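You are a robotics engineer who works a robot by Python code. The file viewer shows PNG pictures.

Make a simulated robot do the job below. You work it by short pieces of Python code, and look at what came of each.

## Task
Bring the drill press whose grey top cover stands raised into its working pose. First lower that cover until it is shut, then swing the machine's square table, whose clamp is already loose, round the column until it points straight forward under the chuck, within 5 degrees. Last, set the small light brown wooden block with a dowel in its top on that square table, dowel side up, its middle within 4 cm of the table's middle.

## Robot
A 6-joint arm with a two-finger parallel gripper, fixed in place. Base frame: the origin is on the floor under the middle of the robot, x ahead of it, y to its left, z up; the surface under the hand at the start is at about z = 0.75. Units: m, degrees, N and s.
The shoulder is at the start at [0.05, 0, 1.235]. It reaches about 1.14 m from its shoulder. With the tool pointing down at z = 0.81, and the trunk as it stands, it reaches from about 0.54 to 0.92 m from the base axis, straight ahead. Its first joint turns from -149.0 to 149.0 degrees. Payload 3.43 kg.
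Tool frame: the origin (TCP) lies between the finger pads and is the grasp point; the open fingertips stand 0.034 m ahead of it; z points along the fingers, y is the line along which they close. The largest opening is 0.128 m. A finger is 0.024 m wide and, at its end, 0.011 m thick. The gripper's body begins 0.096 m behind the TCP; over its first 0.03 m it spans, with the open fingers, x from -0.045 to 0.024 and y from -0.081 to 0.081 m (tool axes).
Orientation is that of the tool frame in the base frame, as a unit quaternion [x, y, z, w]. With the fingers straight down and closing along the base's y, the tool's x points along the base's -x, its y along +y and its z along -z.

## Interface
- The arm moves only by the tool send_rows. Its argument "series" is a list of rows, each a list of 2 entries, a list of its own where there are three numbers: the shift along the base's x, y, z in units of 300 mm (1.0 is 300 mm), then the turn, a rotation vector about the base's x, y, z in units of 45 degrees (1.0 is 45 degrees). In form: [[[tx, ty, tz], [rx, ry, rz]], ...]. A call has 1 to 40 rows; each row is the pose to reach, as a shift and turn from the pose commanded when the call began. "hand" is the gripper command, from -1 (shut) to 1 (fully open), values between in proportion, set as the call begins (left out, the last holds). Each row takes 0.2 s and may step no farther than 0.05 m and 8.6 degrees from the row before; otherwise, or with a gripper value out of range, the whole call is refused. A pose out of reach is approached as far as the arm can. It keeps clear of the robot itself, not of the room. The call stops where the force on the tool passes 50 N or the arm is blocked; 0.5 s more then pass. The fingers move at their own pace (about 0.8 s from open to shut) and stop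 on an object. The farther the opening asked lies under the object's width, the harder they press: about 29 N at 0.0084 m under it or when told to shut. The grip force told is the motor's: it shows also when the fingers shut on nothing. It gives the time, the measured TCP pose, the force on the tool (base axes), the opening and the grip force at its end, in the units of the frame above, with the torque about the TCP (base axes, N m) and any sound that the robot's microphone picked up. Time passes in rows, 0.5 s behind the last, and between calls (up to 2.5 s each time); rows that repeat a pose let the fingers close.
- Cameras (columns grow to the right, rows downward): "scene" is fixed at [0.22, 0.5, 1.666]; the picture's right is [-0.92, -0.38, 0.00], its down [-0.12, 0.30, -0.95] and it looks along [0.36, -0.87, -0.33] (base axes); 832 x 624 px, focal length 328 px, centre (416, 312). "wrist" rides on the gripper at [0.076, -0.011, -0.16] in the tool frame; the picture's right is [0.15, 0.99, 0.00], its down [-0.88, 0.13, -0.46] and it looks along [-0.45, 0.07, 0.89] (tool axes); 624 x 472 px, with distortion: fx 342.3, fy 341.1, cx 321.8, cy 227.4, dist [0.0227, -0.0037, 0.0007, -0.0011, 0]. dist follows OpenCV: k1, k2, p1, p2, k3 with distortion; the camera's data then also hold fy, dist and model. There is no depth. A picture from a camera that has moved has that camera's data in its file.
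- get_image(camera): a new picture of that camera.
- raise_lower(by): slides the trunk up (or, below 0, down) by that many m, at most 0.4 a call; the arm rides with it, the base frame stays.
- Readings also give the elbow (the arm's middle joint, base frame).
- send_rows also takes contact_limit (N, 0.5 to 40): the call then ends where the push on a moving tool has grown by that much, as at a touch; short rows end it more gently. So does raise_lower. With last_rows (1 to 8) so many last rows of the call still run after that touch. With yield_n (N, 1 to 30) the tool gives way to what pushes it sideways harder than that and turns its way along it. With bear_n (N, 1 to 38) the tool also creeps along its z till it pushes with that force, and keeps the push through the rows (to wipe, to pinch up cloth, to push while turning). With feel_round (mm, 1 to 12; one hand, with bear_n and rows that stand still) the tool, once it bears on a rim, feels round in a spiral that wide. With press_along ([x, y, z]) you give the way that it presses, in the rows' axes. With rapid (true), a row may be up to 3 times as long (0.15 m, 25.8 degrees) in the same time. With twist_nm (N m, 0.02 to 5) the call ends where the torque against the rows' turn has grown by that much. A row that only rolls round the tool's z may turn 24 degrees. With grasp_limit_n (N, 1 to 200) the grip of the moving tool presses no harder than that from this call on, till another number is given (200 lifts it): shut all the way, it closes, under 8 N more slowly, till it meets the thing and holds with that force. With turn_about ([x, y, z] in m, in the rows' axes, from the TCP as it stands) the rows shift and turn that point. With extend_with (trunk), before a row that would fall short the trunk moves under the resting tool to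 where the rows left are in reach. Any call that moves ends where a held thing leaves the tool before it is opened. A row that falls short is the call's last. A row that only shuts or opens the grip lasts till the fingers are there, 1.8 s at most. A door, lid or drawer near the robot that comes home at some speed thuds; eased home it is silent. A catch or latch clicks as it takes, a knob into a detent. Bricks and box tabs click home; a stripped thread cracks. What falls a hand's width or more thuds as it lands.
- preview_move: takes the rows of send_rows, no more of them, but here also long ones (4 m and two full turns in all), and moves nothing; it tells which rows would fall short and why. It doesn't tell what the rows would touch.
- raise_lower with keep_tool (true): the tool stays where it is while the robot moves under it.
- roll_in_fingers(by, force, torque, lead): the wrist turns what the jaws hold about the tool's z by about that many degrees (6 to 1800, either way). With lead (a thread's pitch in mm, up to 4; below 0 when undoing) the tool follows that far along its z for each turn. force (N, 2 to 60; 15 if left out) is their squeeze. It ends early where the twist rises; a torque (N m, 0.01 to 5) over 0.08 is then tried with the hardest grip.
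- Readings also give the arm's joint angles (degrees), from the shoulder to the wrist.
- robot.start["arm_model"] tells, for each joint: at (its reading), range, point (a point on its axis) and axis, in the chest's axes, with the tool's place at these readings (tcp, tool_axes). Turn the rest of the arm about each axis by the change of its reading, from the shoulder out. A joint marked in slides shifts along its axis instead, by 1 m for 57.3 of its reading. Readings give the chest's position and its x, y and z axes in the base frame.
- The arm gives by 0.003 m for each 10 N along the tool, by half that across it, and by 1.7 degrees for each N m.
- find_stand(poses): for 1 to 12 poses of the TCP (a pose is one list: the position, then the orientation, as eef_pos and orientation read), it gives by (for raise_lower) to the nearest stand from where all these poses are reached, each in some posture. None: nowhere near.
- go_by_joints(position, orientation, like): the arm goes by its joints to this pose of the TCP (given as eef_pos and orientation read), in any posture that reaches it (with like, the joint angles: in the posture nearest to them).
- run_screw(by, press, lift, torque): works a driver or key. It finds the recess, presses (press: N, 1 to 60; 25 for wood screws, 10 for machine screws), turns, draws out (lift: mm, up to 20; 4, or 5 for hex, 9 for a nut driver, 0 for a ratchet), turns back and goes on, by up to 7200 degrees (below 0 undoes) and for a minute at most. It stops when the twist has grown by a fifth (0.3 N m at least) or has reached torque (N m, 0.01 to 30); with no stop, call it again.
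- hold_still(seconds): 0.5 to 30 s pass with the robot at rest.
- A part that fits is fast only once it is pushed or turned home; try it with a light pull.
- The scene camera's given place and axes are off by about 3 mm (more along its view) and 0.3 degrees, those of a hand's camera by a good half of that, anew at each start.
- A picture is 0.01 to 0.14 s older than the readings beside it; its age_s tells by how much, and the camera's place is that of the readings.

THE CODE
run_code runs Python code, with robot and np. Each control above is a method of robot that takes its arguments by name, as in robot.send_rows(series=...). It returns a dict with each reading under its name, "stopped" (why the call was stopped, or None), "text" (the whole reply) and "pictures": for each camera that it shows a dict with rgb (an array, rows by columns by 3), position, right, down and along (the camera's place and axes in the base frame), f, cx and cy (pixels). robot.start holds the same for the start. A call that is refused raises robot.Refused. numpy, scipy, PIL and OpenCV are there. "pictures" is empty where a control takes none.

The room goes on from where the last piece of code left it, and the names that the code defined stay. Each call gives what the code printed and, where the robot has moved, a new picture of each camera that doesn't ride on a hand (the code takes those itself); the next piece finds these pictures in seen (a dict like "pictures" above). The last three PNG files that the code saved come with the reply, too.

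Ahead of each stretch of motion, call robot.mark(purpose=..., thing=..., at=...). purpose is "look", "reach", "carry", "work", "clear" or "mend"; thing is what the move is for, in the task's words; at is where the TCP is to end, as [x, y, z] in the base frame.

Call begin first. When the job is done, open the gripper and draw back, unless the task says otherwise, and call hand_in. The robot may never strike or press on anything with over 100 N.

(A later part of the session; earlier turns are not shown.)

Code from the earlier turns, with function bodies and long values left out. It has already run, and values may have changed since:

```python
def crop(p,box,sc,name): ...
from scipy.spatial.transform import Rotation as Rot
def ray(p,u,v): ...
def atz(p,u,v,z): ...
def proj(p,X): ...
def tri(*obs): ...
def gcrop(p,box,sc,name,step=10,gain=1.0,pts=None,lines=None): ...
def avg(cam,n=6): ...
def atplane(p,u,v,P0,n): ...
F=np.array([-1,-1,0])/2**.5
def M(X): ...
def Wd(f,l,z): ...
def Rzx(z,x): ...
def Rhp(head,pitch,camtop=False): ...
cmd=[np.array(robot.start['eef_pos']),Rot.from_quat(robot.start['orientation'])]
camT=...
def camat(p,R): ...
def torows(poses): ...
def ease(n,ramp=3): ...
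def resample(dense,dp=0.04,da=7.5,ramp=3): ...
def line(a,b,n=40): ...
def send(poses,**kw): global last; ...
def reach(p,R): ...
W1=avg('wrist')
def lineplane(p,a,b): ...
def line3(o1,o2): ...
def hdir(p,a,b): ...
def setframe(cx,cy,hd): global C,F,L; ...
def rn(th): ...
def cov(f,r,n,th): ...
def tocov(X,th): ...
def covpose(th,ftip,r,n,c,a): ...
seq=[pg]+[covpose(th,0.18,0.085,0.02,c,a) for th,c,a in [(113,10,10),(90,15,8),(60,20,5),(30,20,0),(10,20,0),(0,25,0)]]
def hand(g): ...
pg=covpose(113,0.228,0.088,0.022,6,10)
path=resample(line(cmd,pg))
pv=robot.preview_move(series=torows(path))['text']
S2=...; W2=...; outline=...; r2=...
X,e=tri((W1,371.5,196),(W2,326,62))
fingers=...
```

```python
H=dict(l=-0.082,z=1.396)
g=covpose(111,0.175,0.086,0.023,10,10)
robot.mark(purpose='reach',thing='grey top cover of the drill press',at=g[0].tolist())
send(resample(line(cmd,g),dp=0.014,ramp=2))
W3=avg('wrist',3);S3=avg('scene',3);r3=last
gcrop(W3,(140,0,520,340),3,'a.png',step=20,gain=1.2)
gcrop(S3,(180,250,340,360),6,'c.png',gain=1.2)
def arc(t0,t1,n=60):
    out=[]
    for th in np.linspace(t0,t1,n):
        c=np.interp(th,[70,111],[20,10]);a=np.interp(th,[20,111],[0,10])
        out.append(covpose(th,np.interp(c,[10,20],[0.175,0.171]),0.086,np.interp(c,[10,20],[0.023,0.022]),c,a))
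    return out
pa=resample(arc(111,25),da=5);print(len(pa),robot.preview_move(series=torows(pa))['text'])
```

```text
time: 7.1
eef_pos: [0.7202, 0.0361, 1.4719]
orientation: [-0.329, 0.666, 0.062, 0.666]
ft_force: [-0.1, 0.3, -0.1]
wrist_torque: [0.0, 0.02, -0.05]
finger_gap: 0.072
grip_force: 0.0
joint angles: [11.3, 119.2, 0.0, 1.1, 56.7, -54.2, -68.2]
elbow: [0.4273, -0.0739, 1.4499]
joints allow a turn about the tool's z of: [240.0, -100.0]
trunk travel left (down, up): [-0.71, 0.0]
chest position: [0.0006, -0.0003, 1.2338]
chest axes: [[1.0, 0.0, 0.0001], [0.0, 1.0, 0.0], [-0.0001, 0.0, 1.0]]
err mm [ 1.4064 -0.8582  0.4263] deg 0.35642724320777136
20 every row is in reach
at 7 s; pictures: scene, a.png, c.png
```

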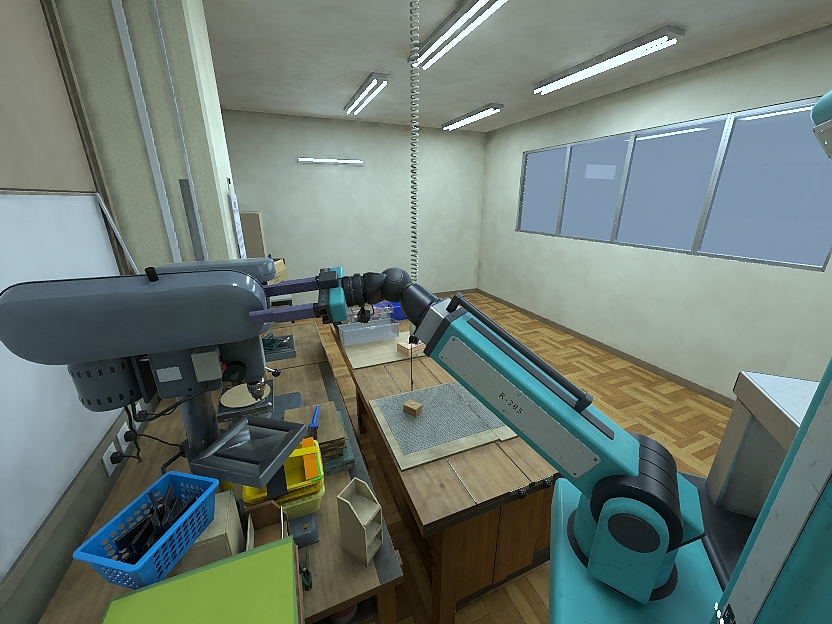

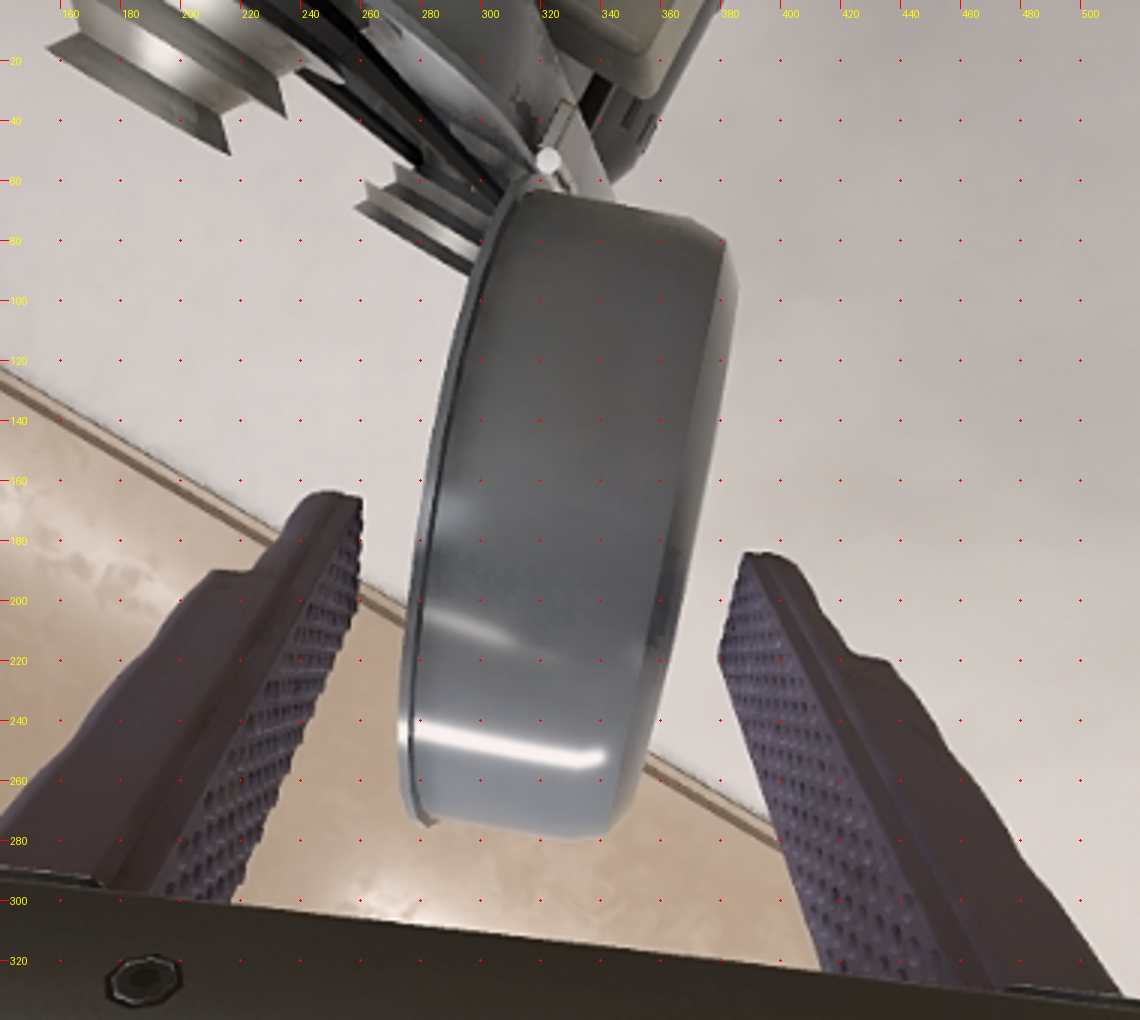

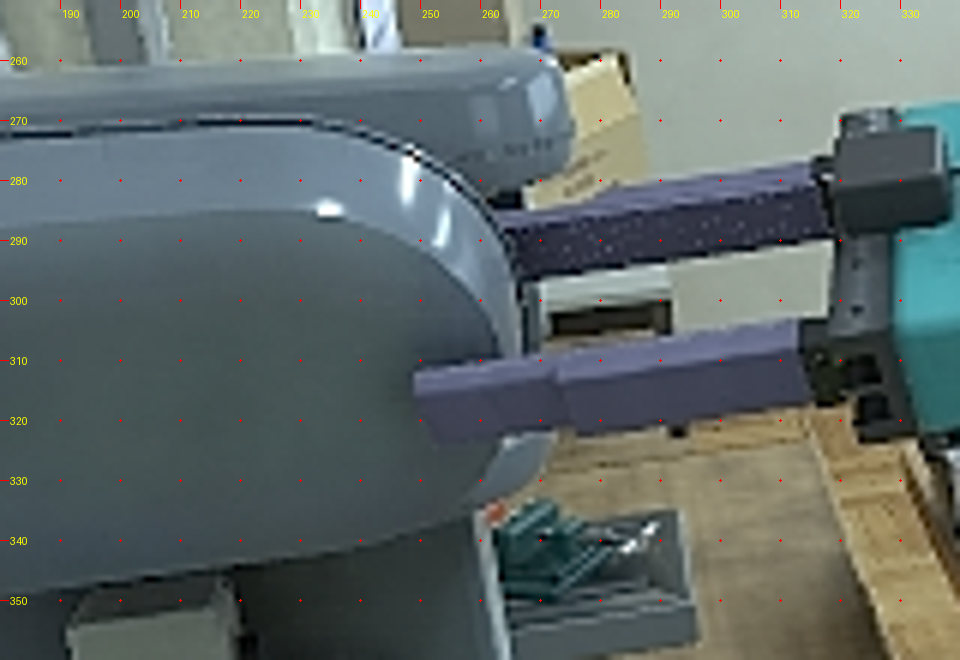

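```python
pa=resample(arc(111,22),da=4.5)
robot.mark(purpose='work',thing='grey top cover of the drill press',at=pa[-1][0].tolist())
send(pa,hand=hand(0.058),grasp_limit_n=15)
W4=avg('wrist',3);S4=avg('scene',3);r4=last
gcrop(W4,(140,0,520,340),3,'a.png',step=20,gain=1.2,lines=[outline(22,0),outline(0,-0.002)])
gcrop(S4,(180,250,340,360),6,'c.png',gain=1.2)
```

```text
time: 11.9
eef_pos: [0.8117, -0.0527, 1.4576]
orientation: [0.211, 0.786, 0.456, 0.359]
ft_force: [1.4, -1.2, -4.4]
wrist_torque: [-0.01, 0.05, -0.05]
finger_gap: 0.0587
grip_force: 2.1
joint angles: [18.4, 116.6, 0.0, 9.1, 55.5, -70.3, 15.6]
elbow: [0.5432, -0.1616, 1.4947]
joints allow a turn about the tool's z of: [150.0, -180.0]
trunk travel left (down, up): [-0.71, 0.0]
chest position: [0.0012, -0.0005, 1.2338]
chest axes: [[1.0, 0.0, -0.0004], [0.0, 1.0, 0.0001], [0.0004, -0.0001, 1.0]]
err mm [ 0.5431 -2.2055 -1.8449] deg 0.43791557160259686
at 12 s; pictures: scene, a.png, c.png
```

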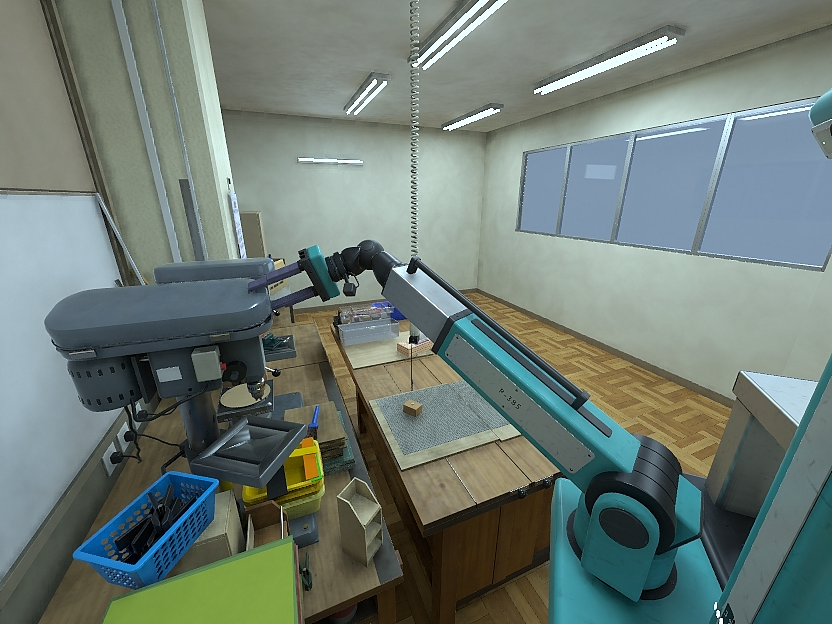

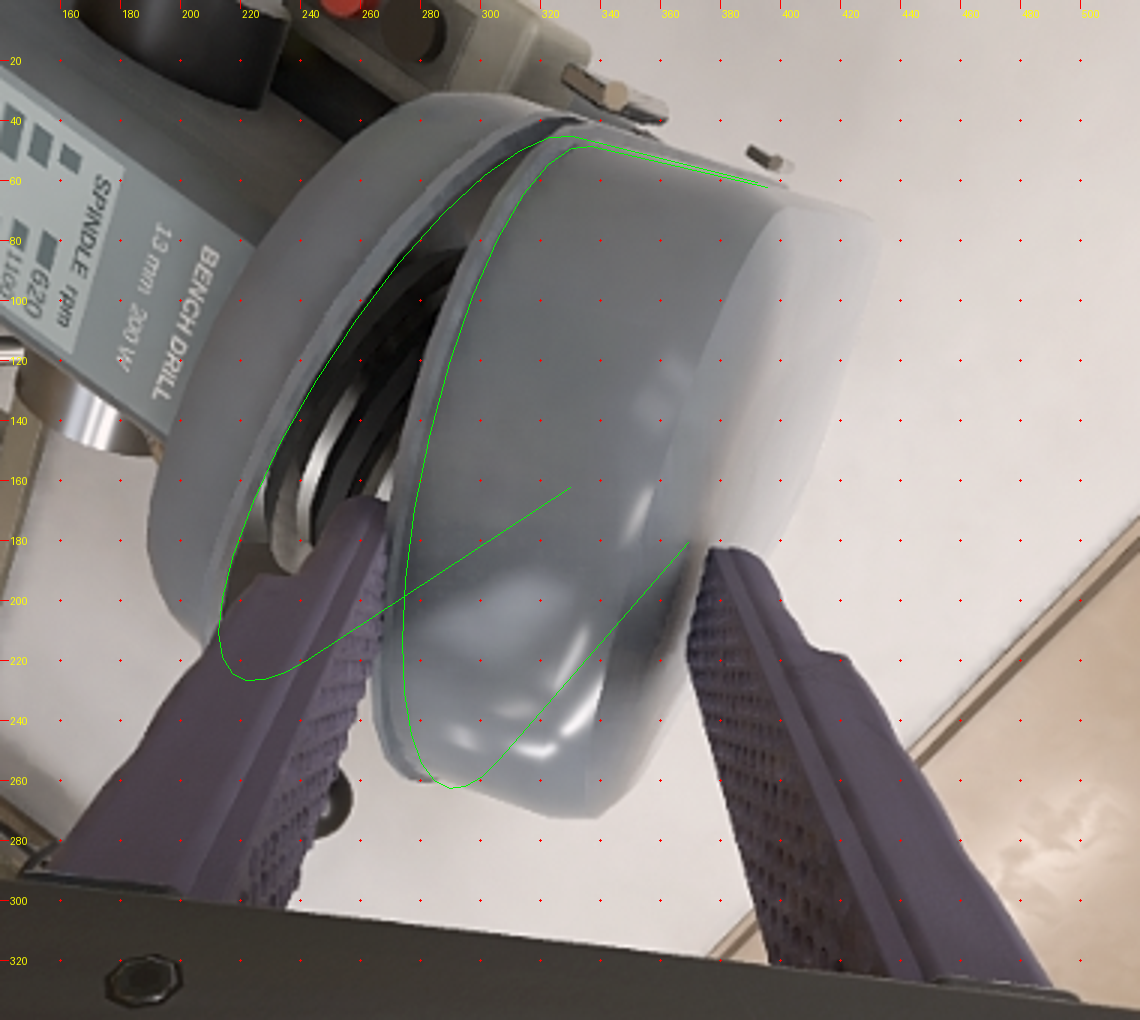

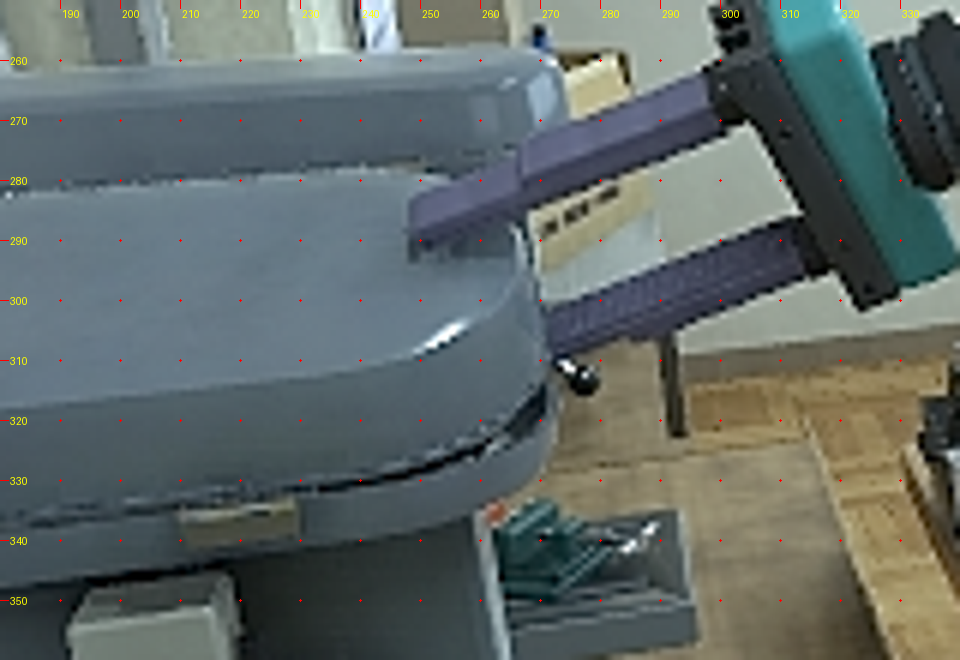

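```python
def lowtip(r):
    return np.array(r['eef_pos'])+Rot.from_quat(r['orientation']).apply([0,-r['finger_gap']/2-0.001,0.034])
print('tip',M(lowtip(r4)),'cmd',M(cmd[0]+cmd[1].apply([0,-0.0304,0.034])))
def tippose(f,l,z,th,c,gap):
    R=covpose(th,0,0,0,c,0)[1]
    return Wd(f,l,z)-R.apply([0,-gap/2-0.001,0.034]),R
e1=tippose(0.186,0.003,1.408,11,38,0.078);e2=tippose(0.199,0.003,1.392,2,40,0.078)
print(robot.preview_move(series=torows([e1,e2]))['text'])
for p,R in resample(line(cmd,e1),da=3): print(M(p+R.apply([0,-0.0304,0.034])),M(p+R.apply([0,-0.040,0.034])),M(p+R.apply([0,0.040,0.034])))
gcrop(S4,(230,270,310,345),12,'c.png',gain=1.2,lines=[outline(19.5,0),outline(0,-0.002)]+fingers(r4))
gcrop(W4,(180,100,340,280),6,'a.png',step=20,gain=1.4)
X,e=tri((W1,371.5,196),(W2,326,62),(W3,322.5,53),(W4,345,31.5));print(M(X),e)
```

```text
tip [0.1828 0.0021 1.4201] cmd [0.1814 0.0002 1.4221]
every row is in reach
[0.1813 0.0003 1.4219] [0.1847 0.0036 1.4135] [ 0.1567 -0.0241  1.4831]
[0.1812 0.0005 1.4212] [0.1848 0.0036 1.4129] [ 0.155  -0.0229  1.4822]
[0.181  0.0007 1.4202] [0.1849 0.0037 1.4119] [ 0.1523 -0.021   1.4807]
[0.1807 0.001  1.4191] [0.185  0.0037 1.4109] [ 0.1493 -0.0187  1.4789]
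[0.1806 0.0012 1.4181] [0.1852 0.0036 1.4101] [ 0.1464 -0.0166  1.4771]
[0.1804 0.0014 1.4172] [0.1854 0.0035 1.4093] [ 0.1436 -0.0144  1.4751]
[0.1803 0.0015 1.4165] [0.1856 0.0033 1.4087] [ 0.1409 -0.0123  1.4732]
[0.1802 0.0015 1.4159] [0.1858 0.0032 1.4083] [ 0.1386 -0.0105  1.4714]
[0.1801 0.0016 1.4155] [0.186  0.003  1.4081] [ 0.1373 -0.0094  1.4703]
[0.1801 0.0016 1.4154] [0.186 0.003 1.408] [ 0.1367 -0.009   1.4699]
[ 0.1189 -0.0835  1.3959] [0.0008, 0.0016, 0.0013, 0.0024]
at 12 s; pictures: scene, c.png, a.png
```

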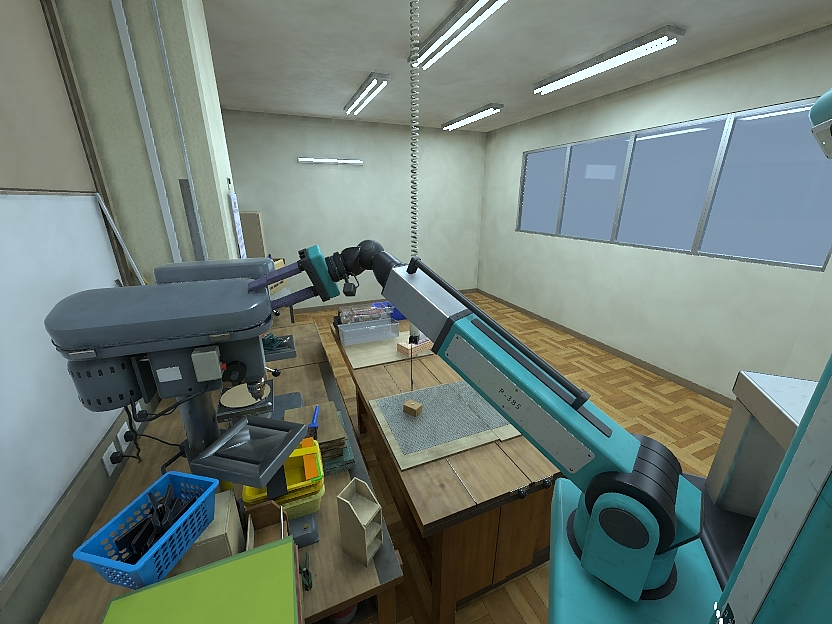

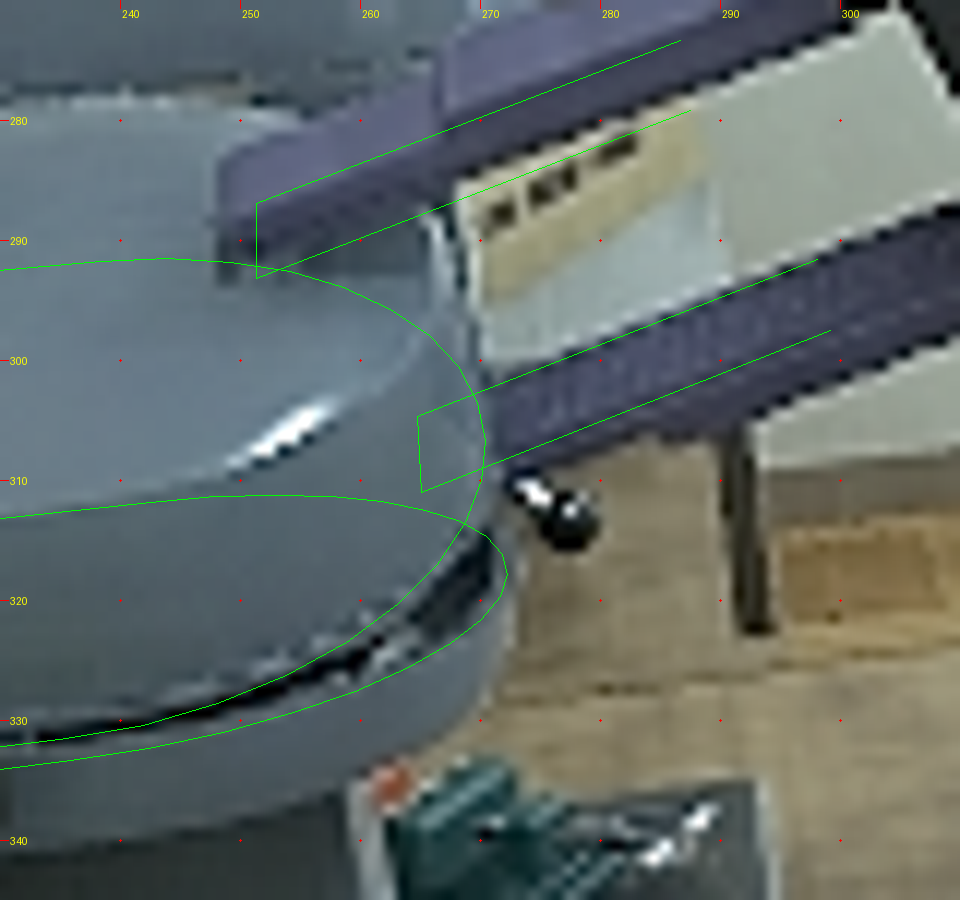

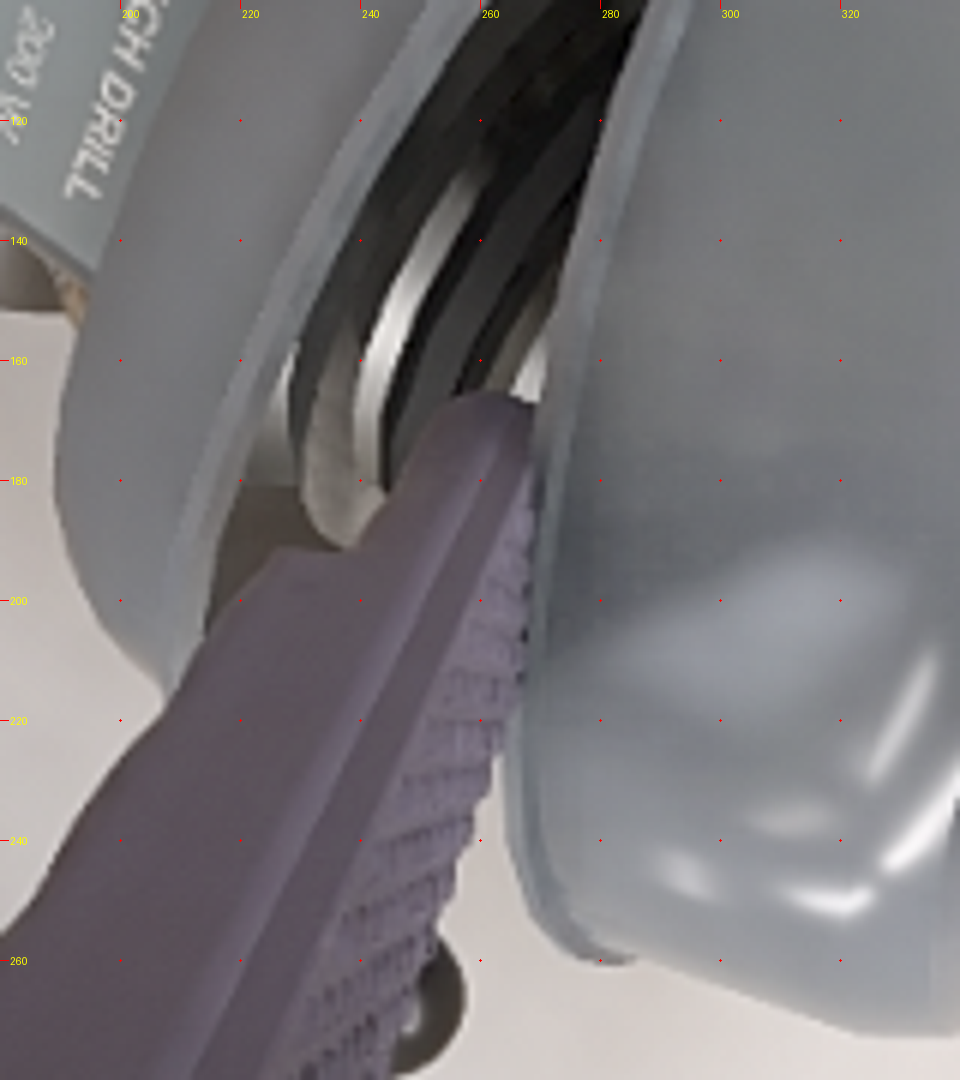

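```python
def posefromcam(p):
    A=np.c_[p['right'],p['down'],p['along']];B=np.c_[camT['right'],camT['down'],camT['along']]
    R=Rot.from_matrix(A@np.linalg.inv(B));return p['position']-R.apply(camT['pos']),R
def rd(p,gap):
    a,R=posefromcam(p);return dict(eef_pos=a,orientation=R.as_quat(),finger_gap=gap)
W4b=avg('wrist',2);S4b=avg('scene',4)
for Wx,r in ((W2,r2),(W3,r3),(W4,r4),(W4b,r4)):
    a,R=posefromcam(Wx);print(a,r['eef_pos'],np.degrees((R*Rot.from_quat(r['orientation']).inv()).magnitude()))
gcrop(S3,(230,270,330,335),10,'a.png',gain=1.2,lines=fingers(r3))
gcrop(S4b,(230,255,330,320),10,'b.png',gain=1.2,lines=fingers(rd(W4b,0.0587)))
gcrop(S2,(265,265,365,330),10,'c.png',gain=1.2,lines=fingers(r2))
```

```text
[ 0.6811 -0.0021  1.4743] [0.6823, -0.0033, 1.474] 0.24030721632048316
[0.7195 0.0358 1.4735] [0.7202, 0.0361, 1.4719] 0.19947465286739002
[ 0.8115 -0.0519  1.458 ] [0.8117, -0.0527, 1.4576] 0.22492482762157665
[ 0.8115 -0.0519  1.458 ] [0.8117, -0.0527, 1.4576] 0.22492482762157665
at 12 s; pictures: a.png, b.png, c.png
```

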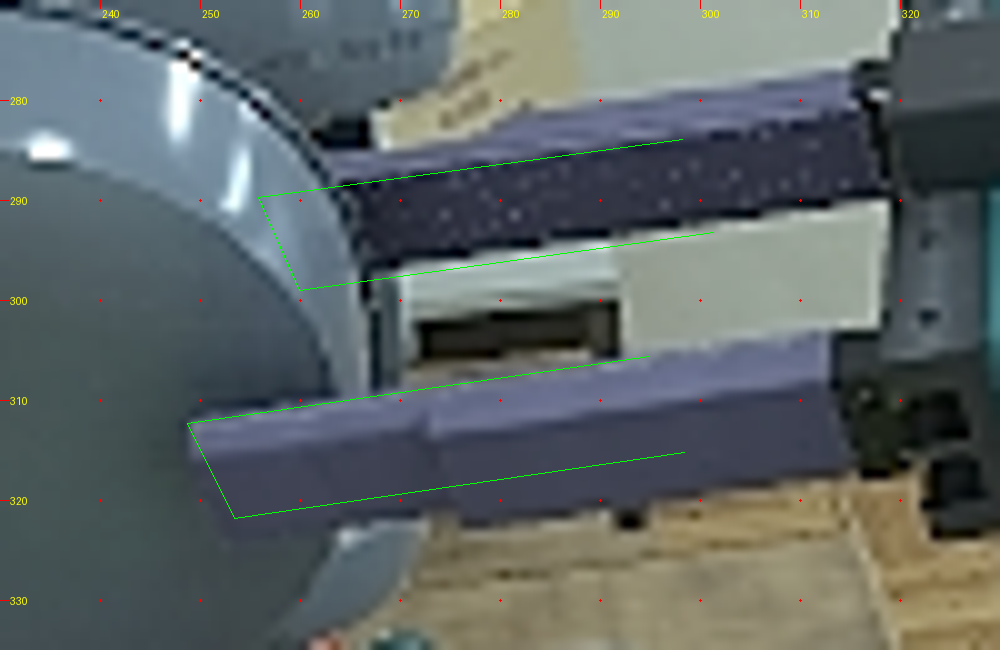

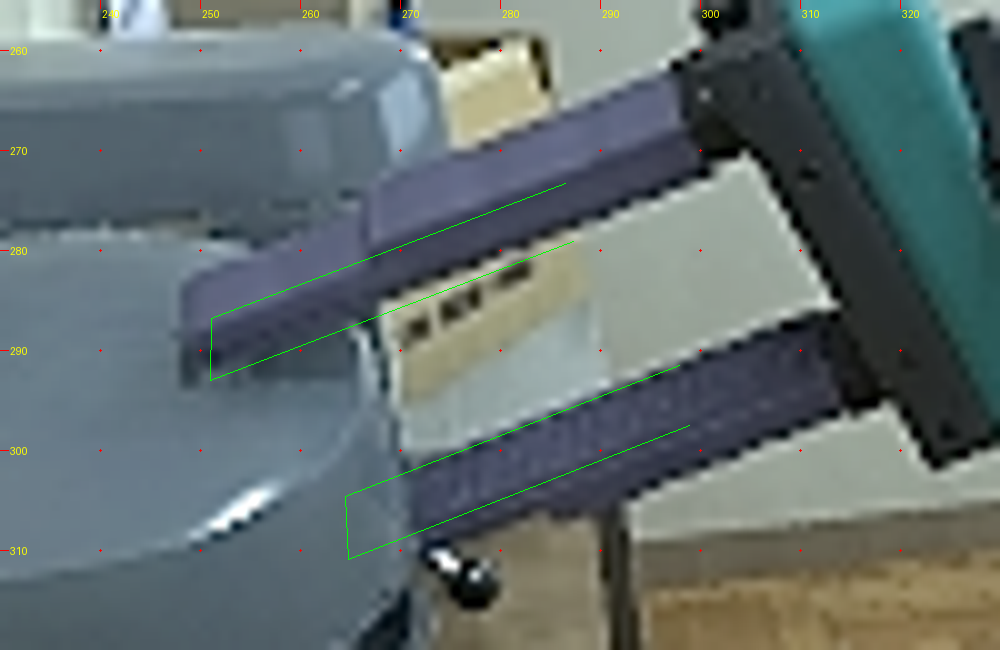

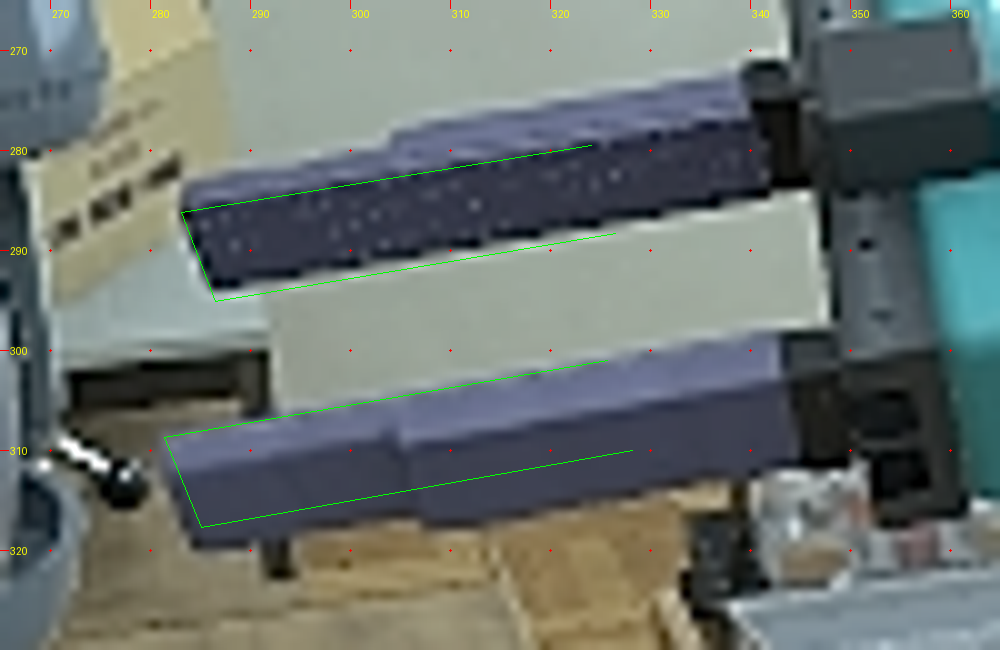

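```python
e1=tippose(0.185,0.002,1.409,12,38,0.078)
robot.mark(purpose='work',thing='grey top cover of the drill press',at=e1[0].tolist())
send(resample(line(cmd,e1),da=3.2,ramp=2),hand=hand(0.078))
W5=avg('wrist',3);S5=avg('scene',3);r5=last
print(M(lowtip(r5)),M(lowtip(rd(W5,r5['finger_gap']))))
gcrop(W5,(150,80,340,280),5,'a.png',step=20,gain=1.4)
gcrop(S5,(230,270,310,345),12,'c.png',gain=1.2,lines=fingers(r5))
```

```text
time: 14.4
eef_pos: [0.8281, -0.0464, 1.4594]
orientation: [0.305, 0.843, 0.362, 0.255]
ft_force: [-0.9, -3.9, -6.5]
wrist_torque: [-0.07, 0.05, -0.03]
finger_gap: 0.0787
grip_force: 3.2
joint angles: [14.4, 120.4, 0.0, 12.5, 37.6, -82.0, 33.3]
elbow: [0.5835, -0.1382, 1.556]
joints allow a turn about the tool's z of: [130.0, -200.0]
trunk travel left (down, up): [-0.71, 0.0]
chest position: [0.0011, -0.0007, 1.2338]
chest axes: [[1.0, 0.0, -0.0002], [0.0, 1.0, 0.0004], [0.0002, -0.0004, 1.0]]
err mm [ 1.5731 -2.7541 -0.9067] deg 0.42384180781925634
[0.1864 0.0052 1.4078] [0.1883 0.0047 1.4079]
at 14 s; pictures: scene, a.png, c.png
```

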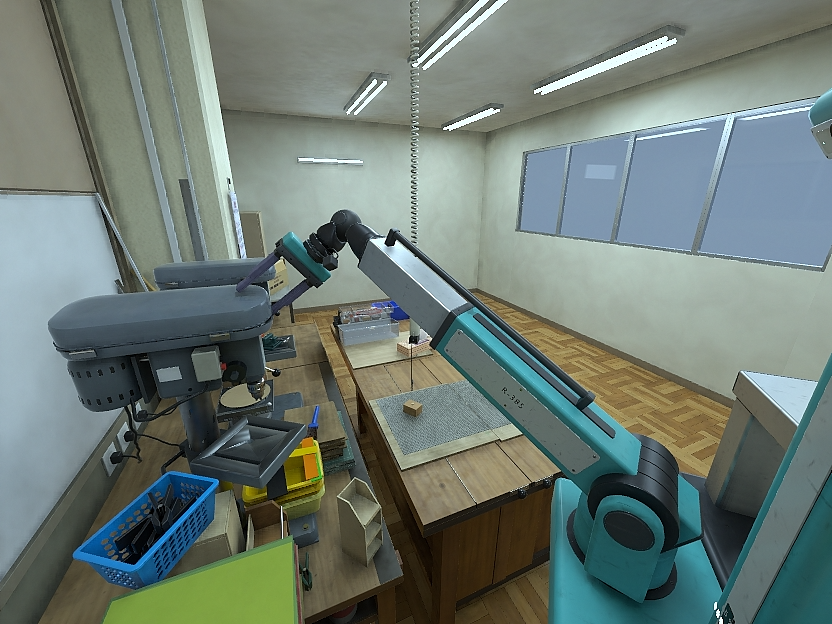

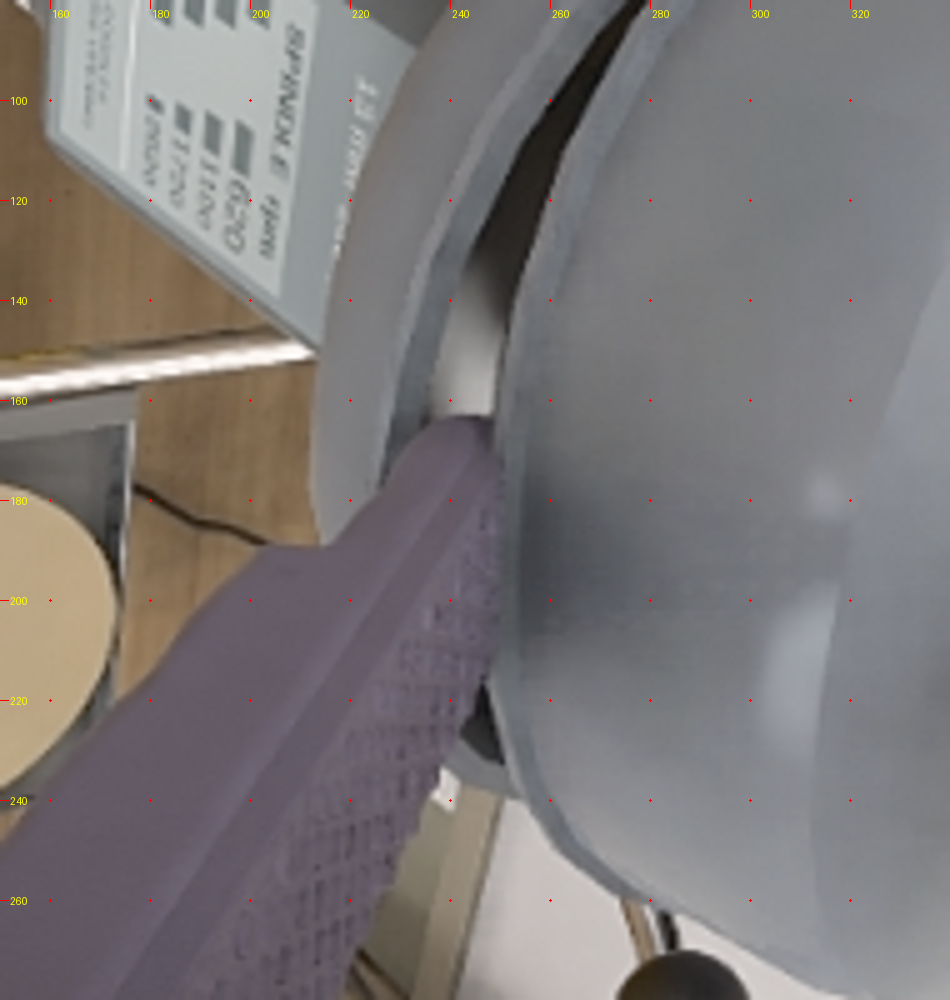

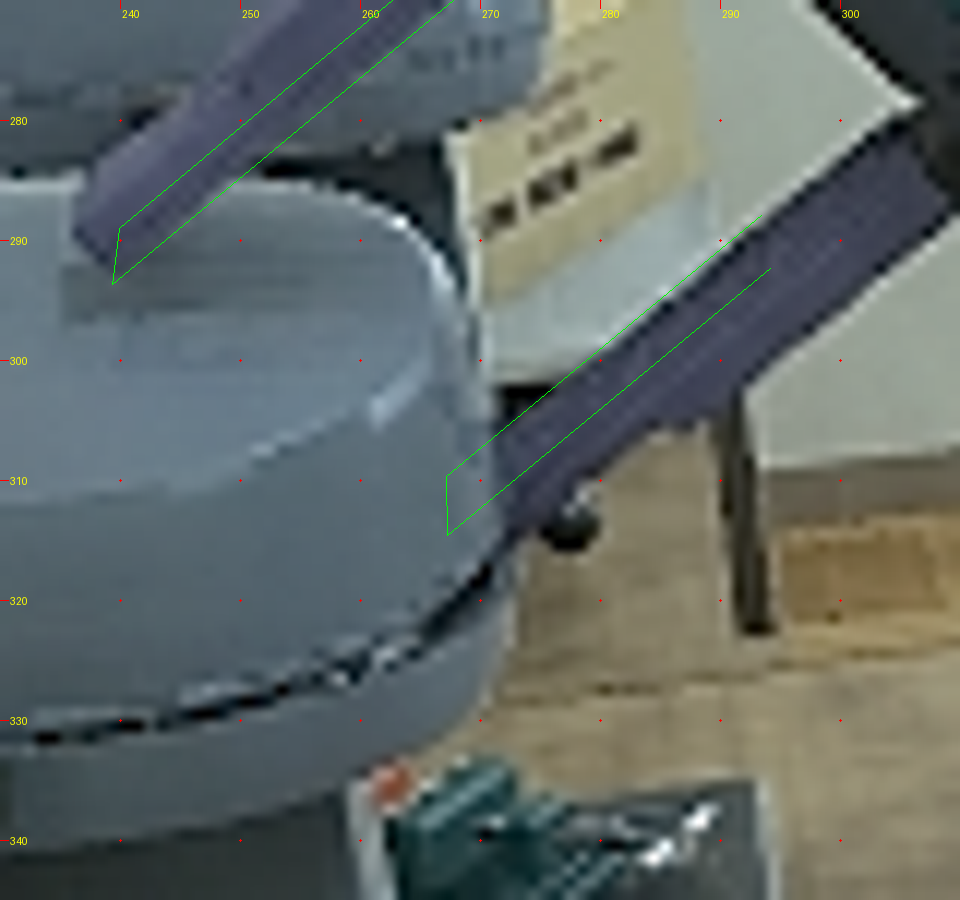

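```python
ks=[tuple(cmd),tippose(0.1855,0.002,1.4035,8,39,0.078),tippose(0.194,0.002,1.394,3,40,0.078),tippose(0.199,0.002,1.3915,2,40,0.078),tippose(0.203,0.002,1.3915,2,40,0.078)]
dense=sum([line(a,b,10) for a,b in zip(ks[:-1],ks[1:])],[])
pa=resample(dense,dp=0.002,da=1.5,ramp=1);print(len(pa))
robot.mark(purpose='work',thing='grey top cover of the drill press',at=pa[-1][0].tolist())
send(pa)
W6=avg('wrist',3);S6=avg('scene',5);r6=last
print(M(lowtip(r6)),M(lowtip(rd(W6,r6['finger_gap']))))
gcrop(W6,(0,0,624,340),2.3,'a.png',step=20,gain=1.2)
gcrop(S6,(30,260,330,380),5,'c.png',gain=1.2,step=20)
```

```text
15
time: 17.6
eef_pos: [0.8306, -0.0555, 1.4549]
orientation: [0.342, 0.827, 0.401, 0.195]
ft_force: [22.3, 8.7, 21.4]
wrist_torque: [0.6, -1.21, -0.06]
finger_gap: 0.0726
grip_force: 0.0
joint angles: [16.6, 119.1, 0.0, 13.5, 42.9, -85.7, 38.4]
elbow: [0.5985, -0.1668, 1.5556]
joints allow a turn about the tool's z of: [130.0, -210.0]
trunk travel left (down, up): [-0.71, 0.0]
chest position: [0.001, 0.0007, 1.2348]
chest axes: [[1.0, 0.0, -0.001], [0.0, 1.0, -0.0011], [0.001, 0.0011, 1.0]]
err mm [ 9.3074  5.9317 10.9354] deg 3.0552554212642486
[0.1879 0.0049 1.4047] [0.1894 0.0049 1.4047]
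at 18 s; pictures: scene, a.png, c.png
```

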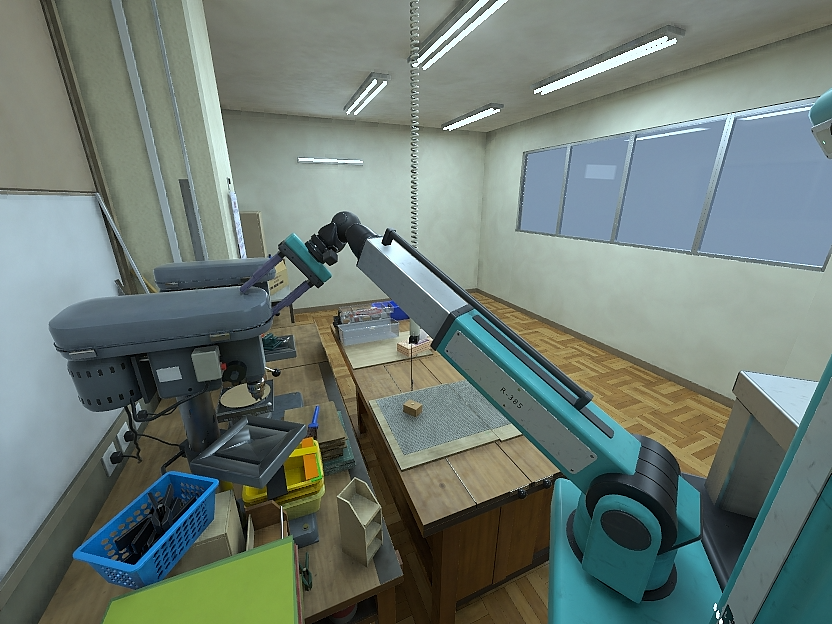

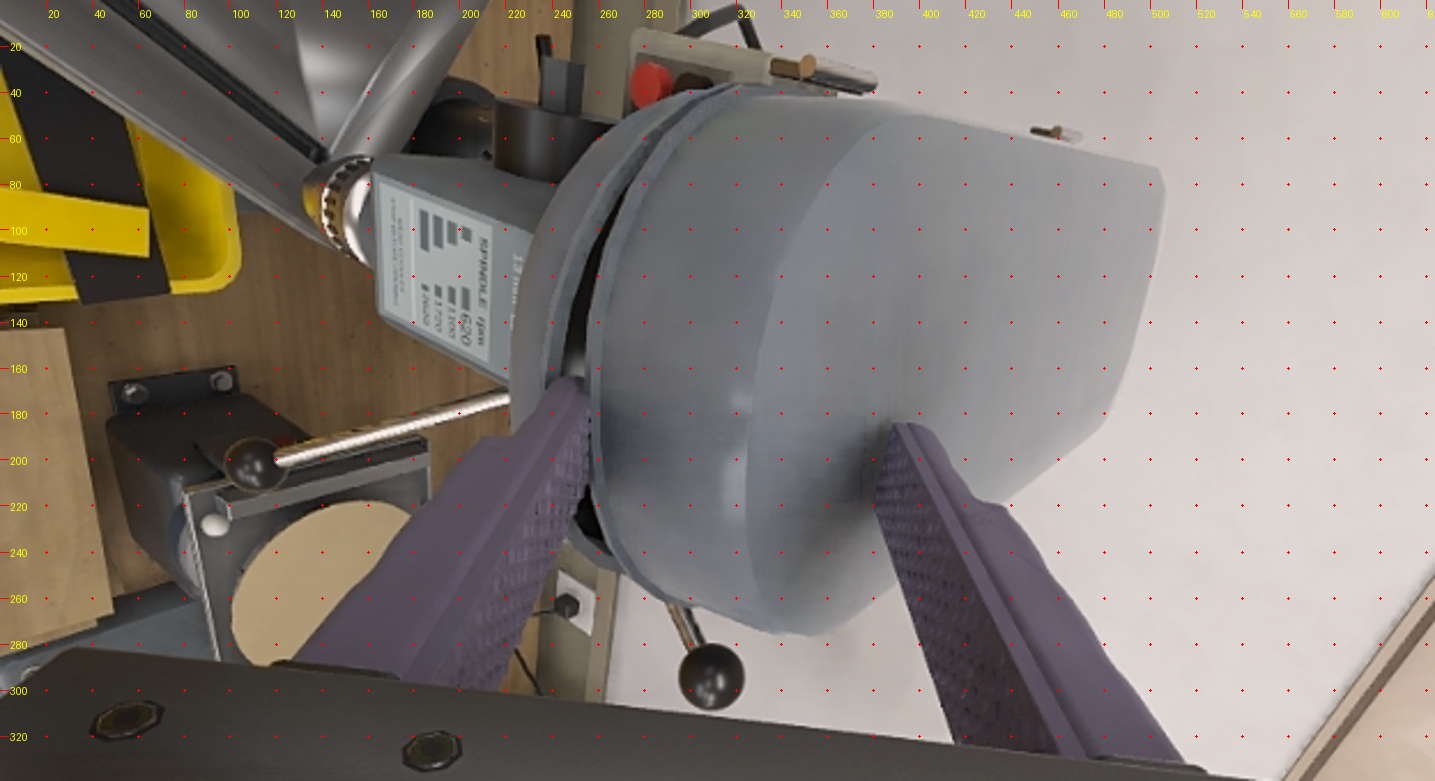

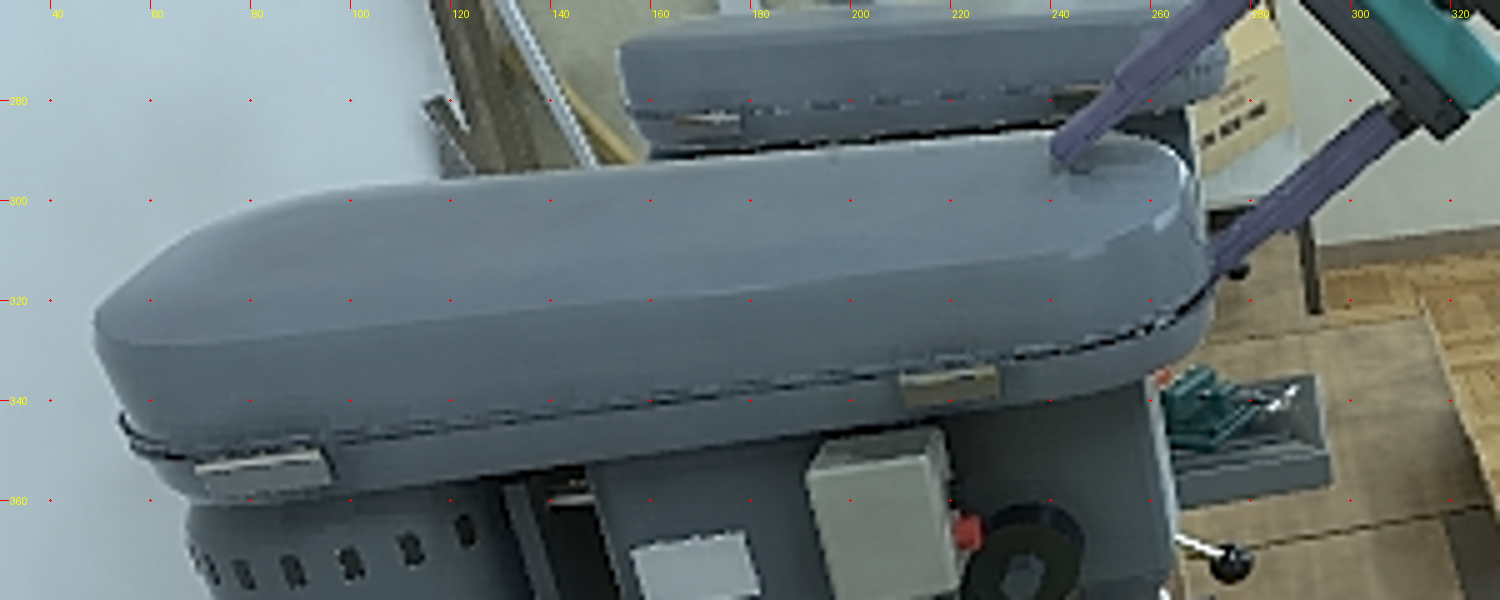

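```python
ks=[tuple(cmd),tippose(0.1895,0.003,1.4055,5,41,0.078),tippose(0.1905,0.003,1.403,4,42,0.078)]
pa=resample(line(ks[0],ks[1]),dp=0.006,da=2,ramp=1)+resample(line(ks[1],ks[2]),dp=0.002,da=1.5,ramp=1)
robot.mark(purpose='mend',thing='grey top cover of the drill press',at=pa[-1][0].tolist())
send(pa)
W7=avg('wrist',3);r7=last
print(M(lowtip(r7)),M(lowtip(rd(W7,r7['finger_gap']))))
gcrop(W7,(150,80,340,280),5,'a.png',step=20,gain=1.4)
```

```text
time: 19.5
eef_pos: [0.8322, -0.0524, 1.4537]
orientation: [0.342, 0.847, 0.361, 0.187]
ft_force: [-1.8, -1.9, -8.1]
wrist_torque: [-0.1, -0.01, 0.03]
finger_gap: 0.079
grip_force: 3.6
joint angles: [15.0, 120.0, 0.0, 14.2, 37.9, -88.3, 38.9]
elbow: [0.61, -0.1521, 1.5709]
joints allow a turn about the tool's z of: [130.0, -210.0]
trunk travel left (down, up): [-0.71, 0.0]
chest position: [-0.0004, -0.001, 1.2347]
chest axes: [[1.0, 0.0, -0.0003], [0.0, 1.0, 0.0003], [0.0003, -0.0003, 1.0]]
err mm [ 1.2285 -1.5711 -1.6484] deg 0.15410097917634547
[0.1912 0.005  1.401 ] [0.1918 0.004  1.4017]
at 19 s; pictures: scene, a.png
```

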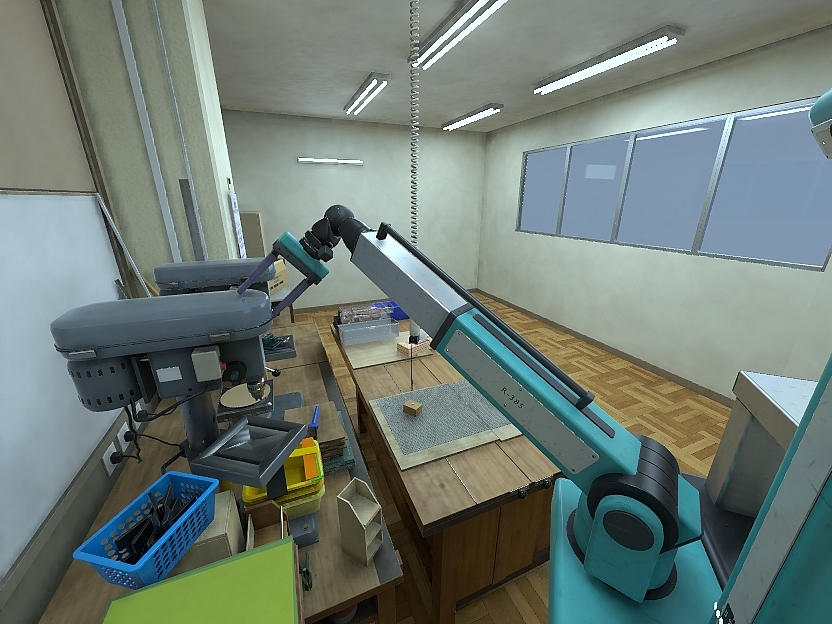

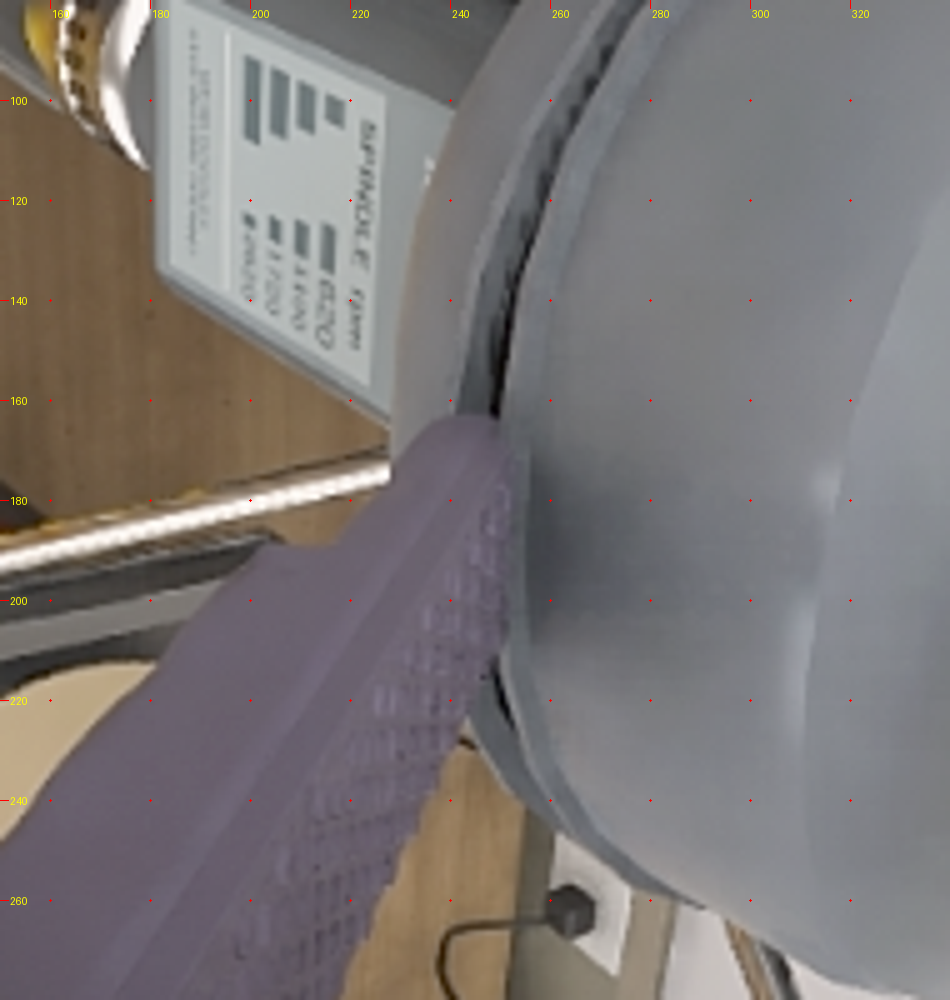

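```python
ks=[tuple(cmd),tippose(0.1925,0.003,1.3995,3,42,0.078),tippose(0.196,0.003,1.3965,1,42,0.078),tippose(0.203,0.003,1.395,0,42,0.078)]
dense=sum([line(a,b,10) for a,b in zip(ks[:-1],ks[1:])],[])
pa=resample(dense,dp=0.002,da=1.5,ramp=1);print(len(pa))
robot.mark(purpose='work',thing='grey top cover of the drill press',at=pa[-1][0].tolist())
send(pa)
W8=avg('wrist',3);S8=avg('scene',6);r8=last
print(M(lowtip(r8)),M(lowtip(rd(W8,r8['finger_gap']))))
gcrop(W8,(0,0,624,340),2.3,'a.png',step=20,gain=1.2)
gcrop(S8,(30,260,330,380),5,'c.png',gain=1.2,step=20)
gcrop(S8,(60,400,420,624),4,'b.png',gain=1.2,step=20)
```

```text
9
time: 21.6
eef_pos: [0.8264, -0.0631, 1.4479]
orientation: [0.353, 0.842, 0.376, 0.158]
ft_force: [-0.5, -0.5, -0.6]
wrist_torque: [0.01, 0.02, 0.0]
finger_gap: 0.0776
grip_force: 0.1
joint angles: [16.5, 119.3, 0.0, 14.4, 40.6, -90.7, 40.3]
elbow: [0.6094, -0.1668, 1.5627]
joints allow a turn about the tool's z of: [130.0, -210.0]
trunk travel left (down, up): [-0.71, 0.0]
chest position: [-0.0008, -0.0007, 1.2348]
chest axes: [[1.0, 0.0, 0.0001], [0.0, 1.0, 0.0], [-0.0001, 0.0, 1.0]]
heard: click
err mm [ 1.8181 -0.9211  0.4238] deg 0.24241548502524543
[0.2021 0.005  1.3956] [0.2031 0.0037 1.3971]
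at 22 s; pictures: scene, a.png, c.png, b.png
```

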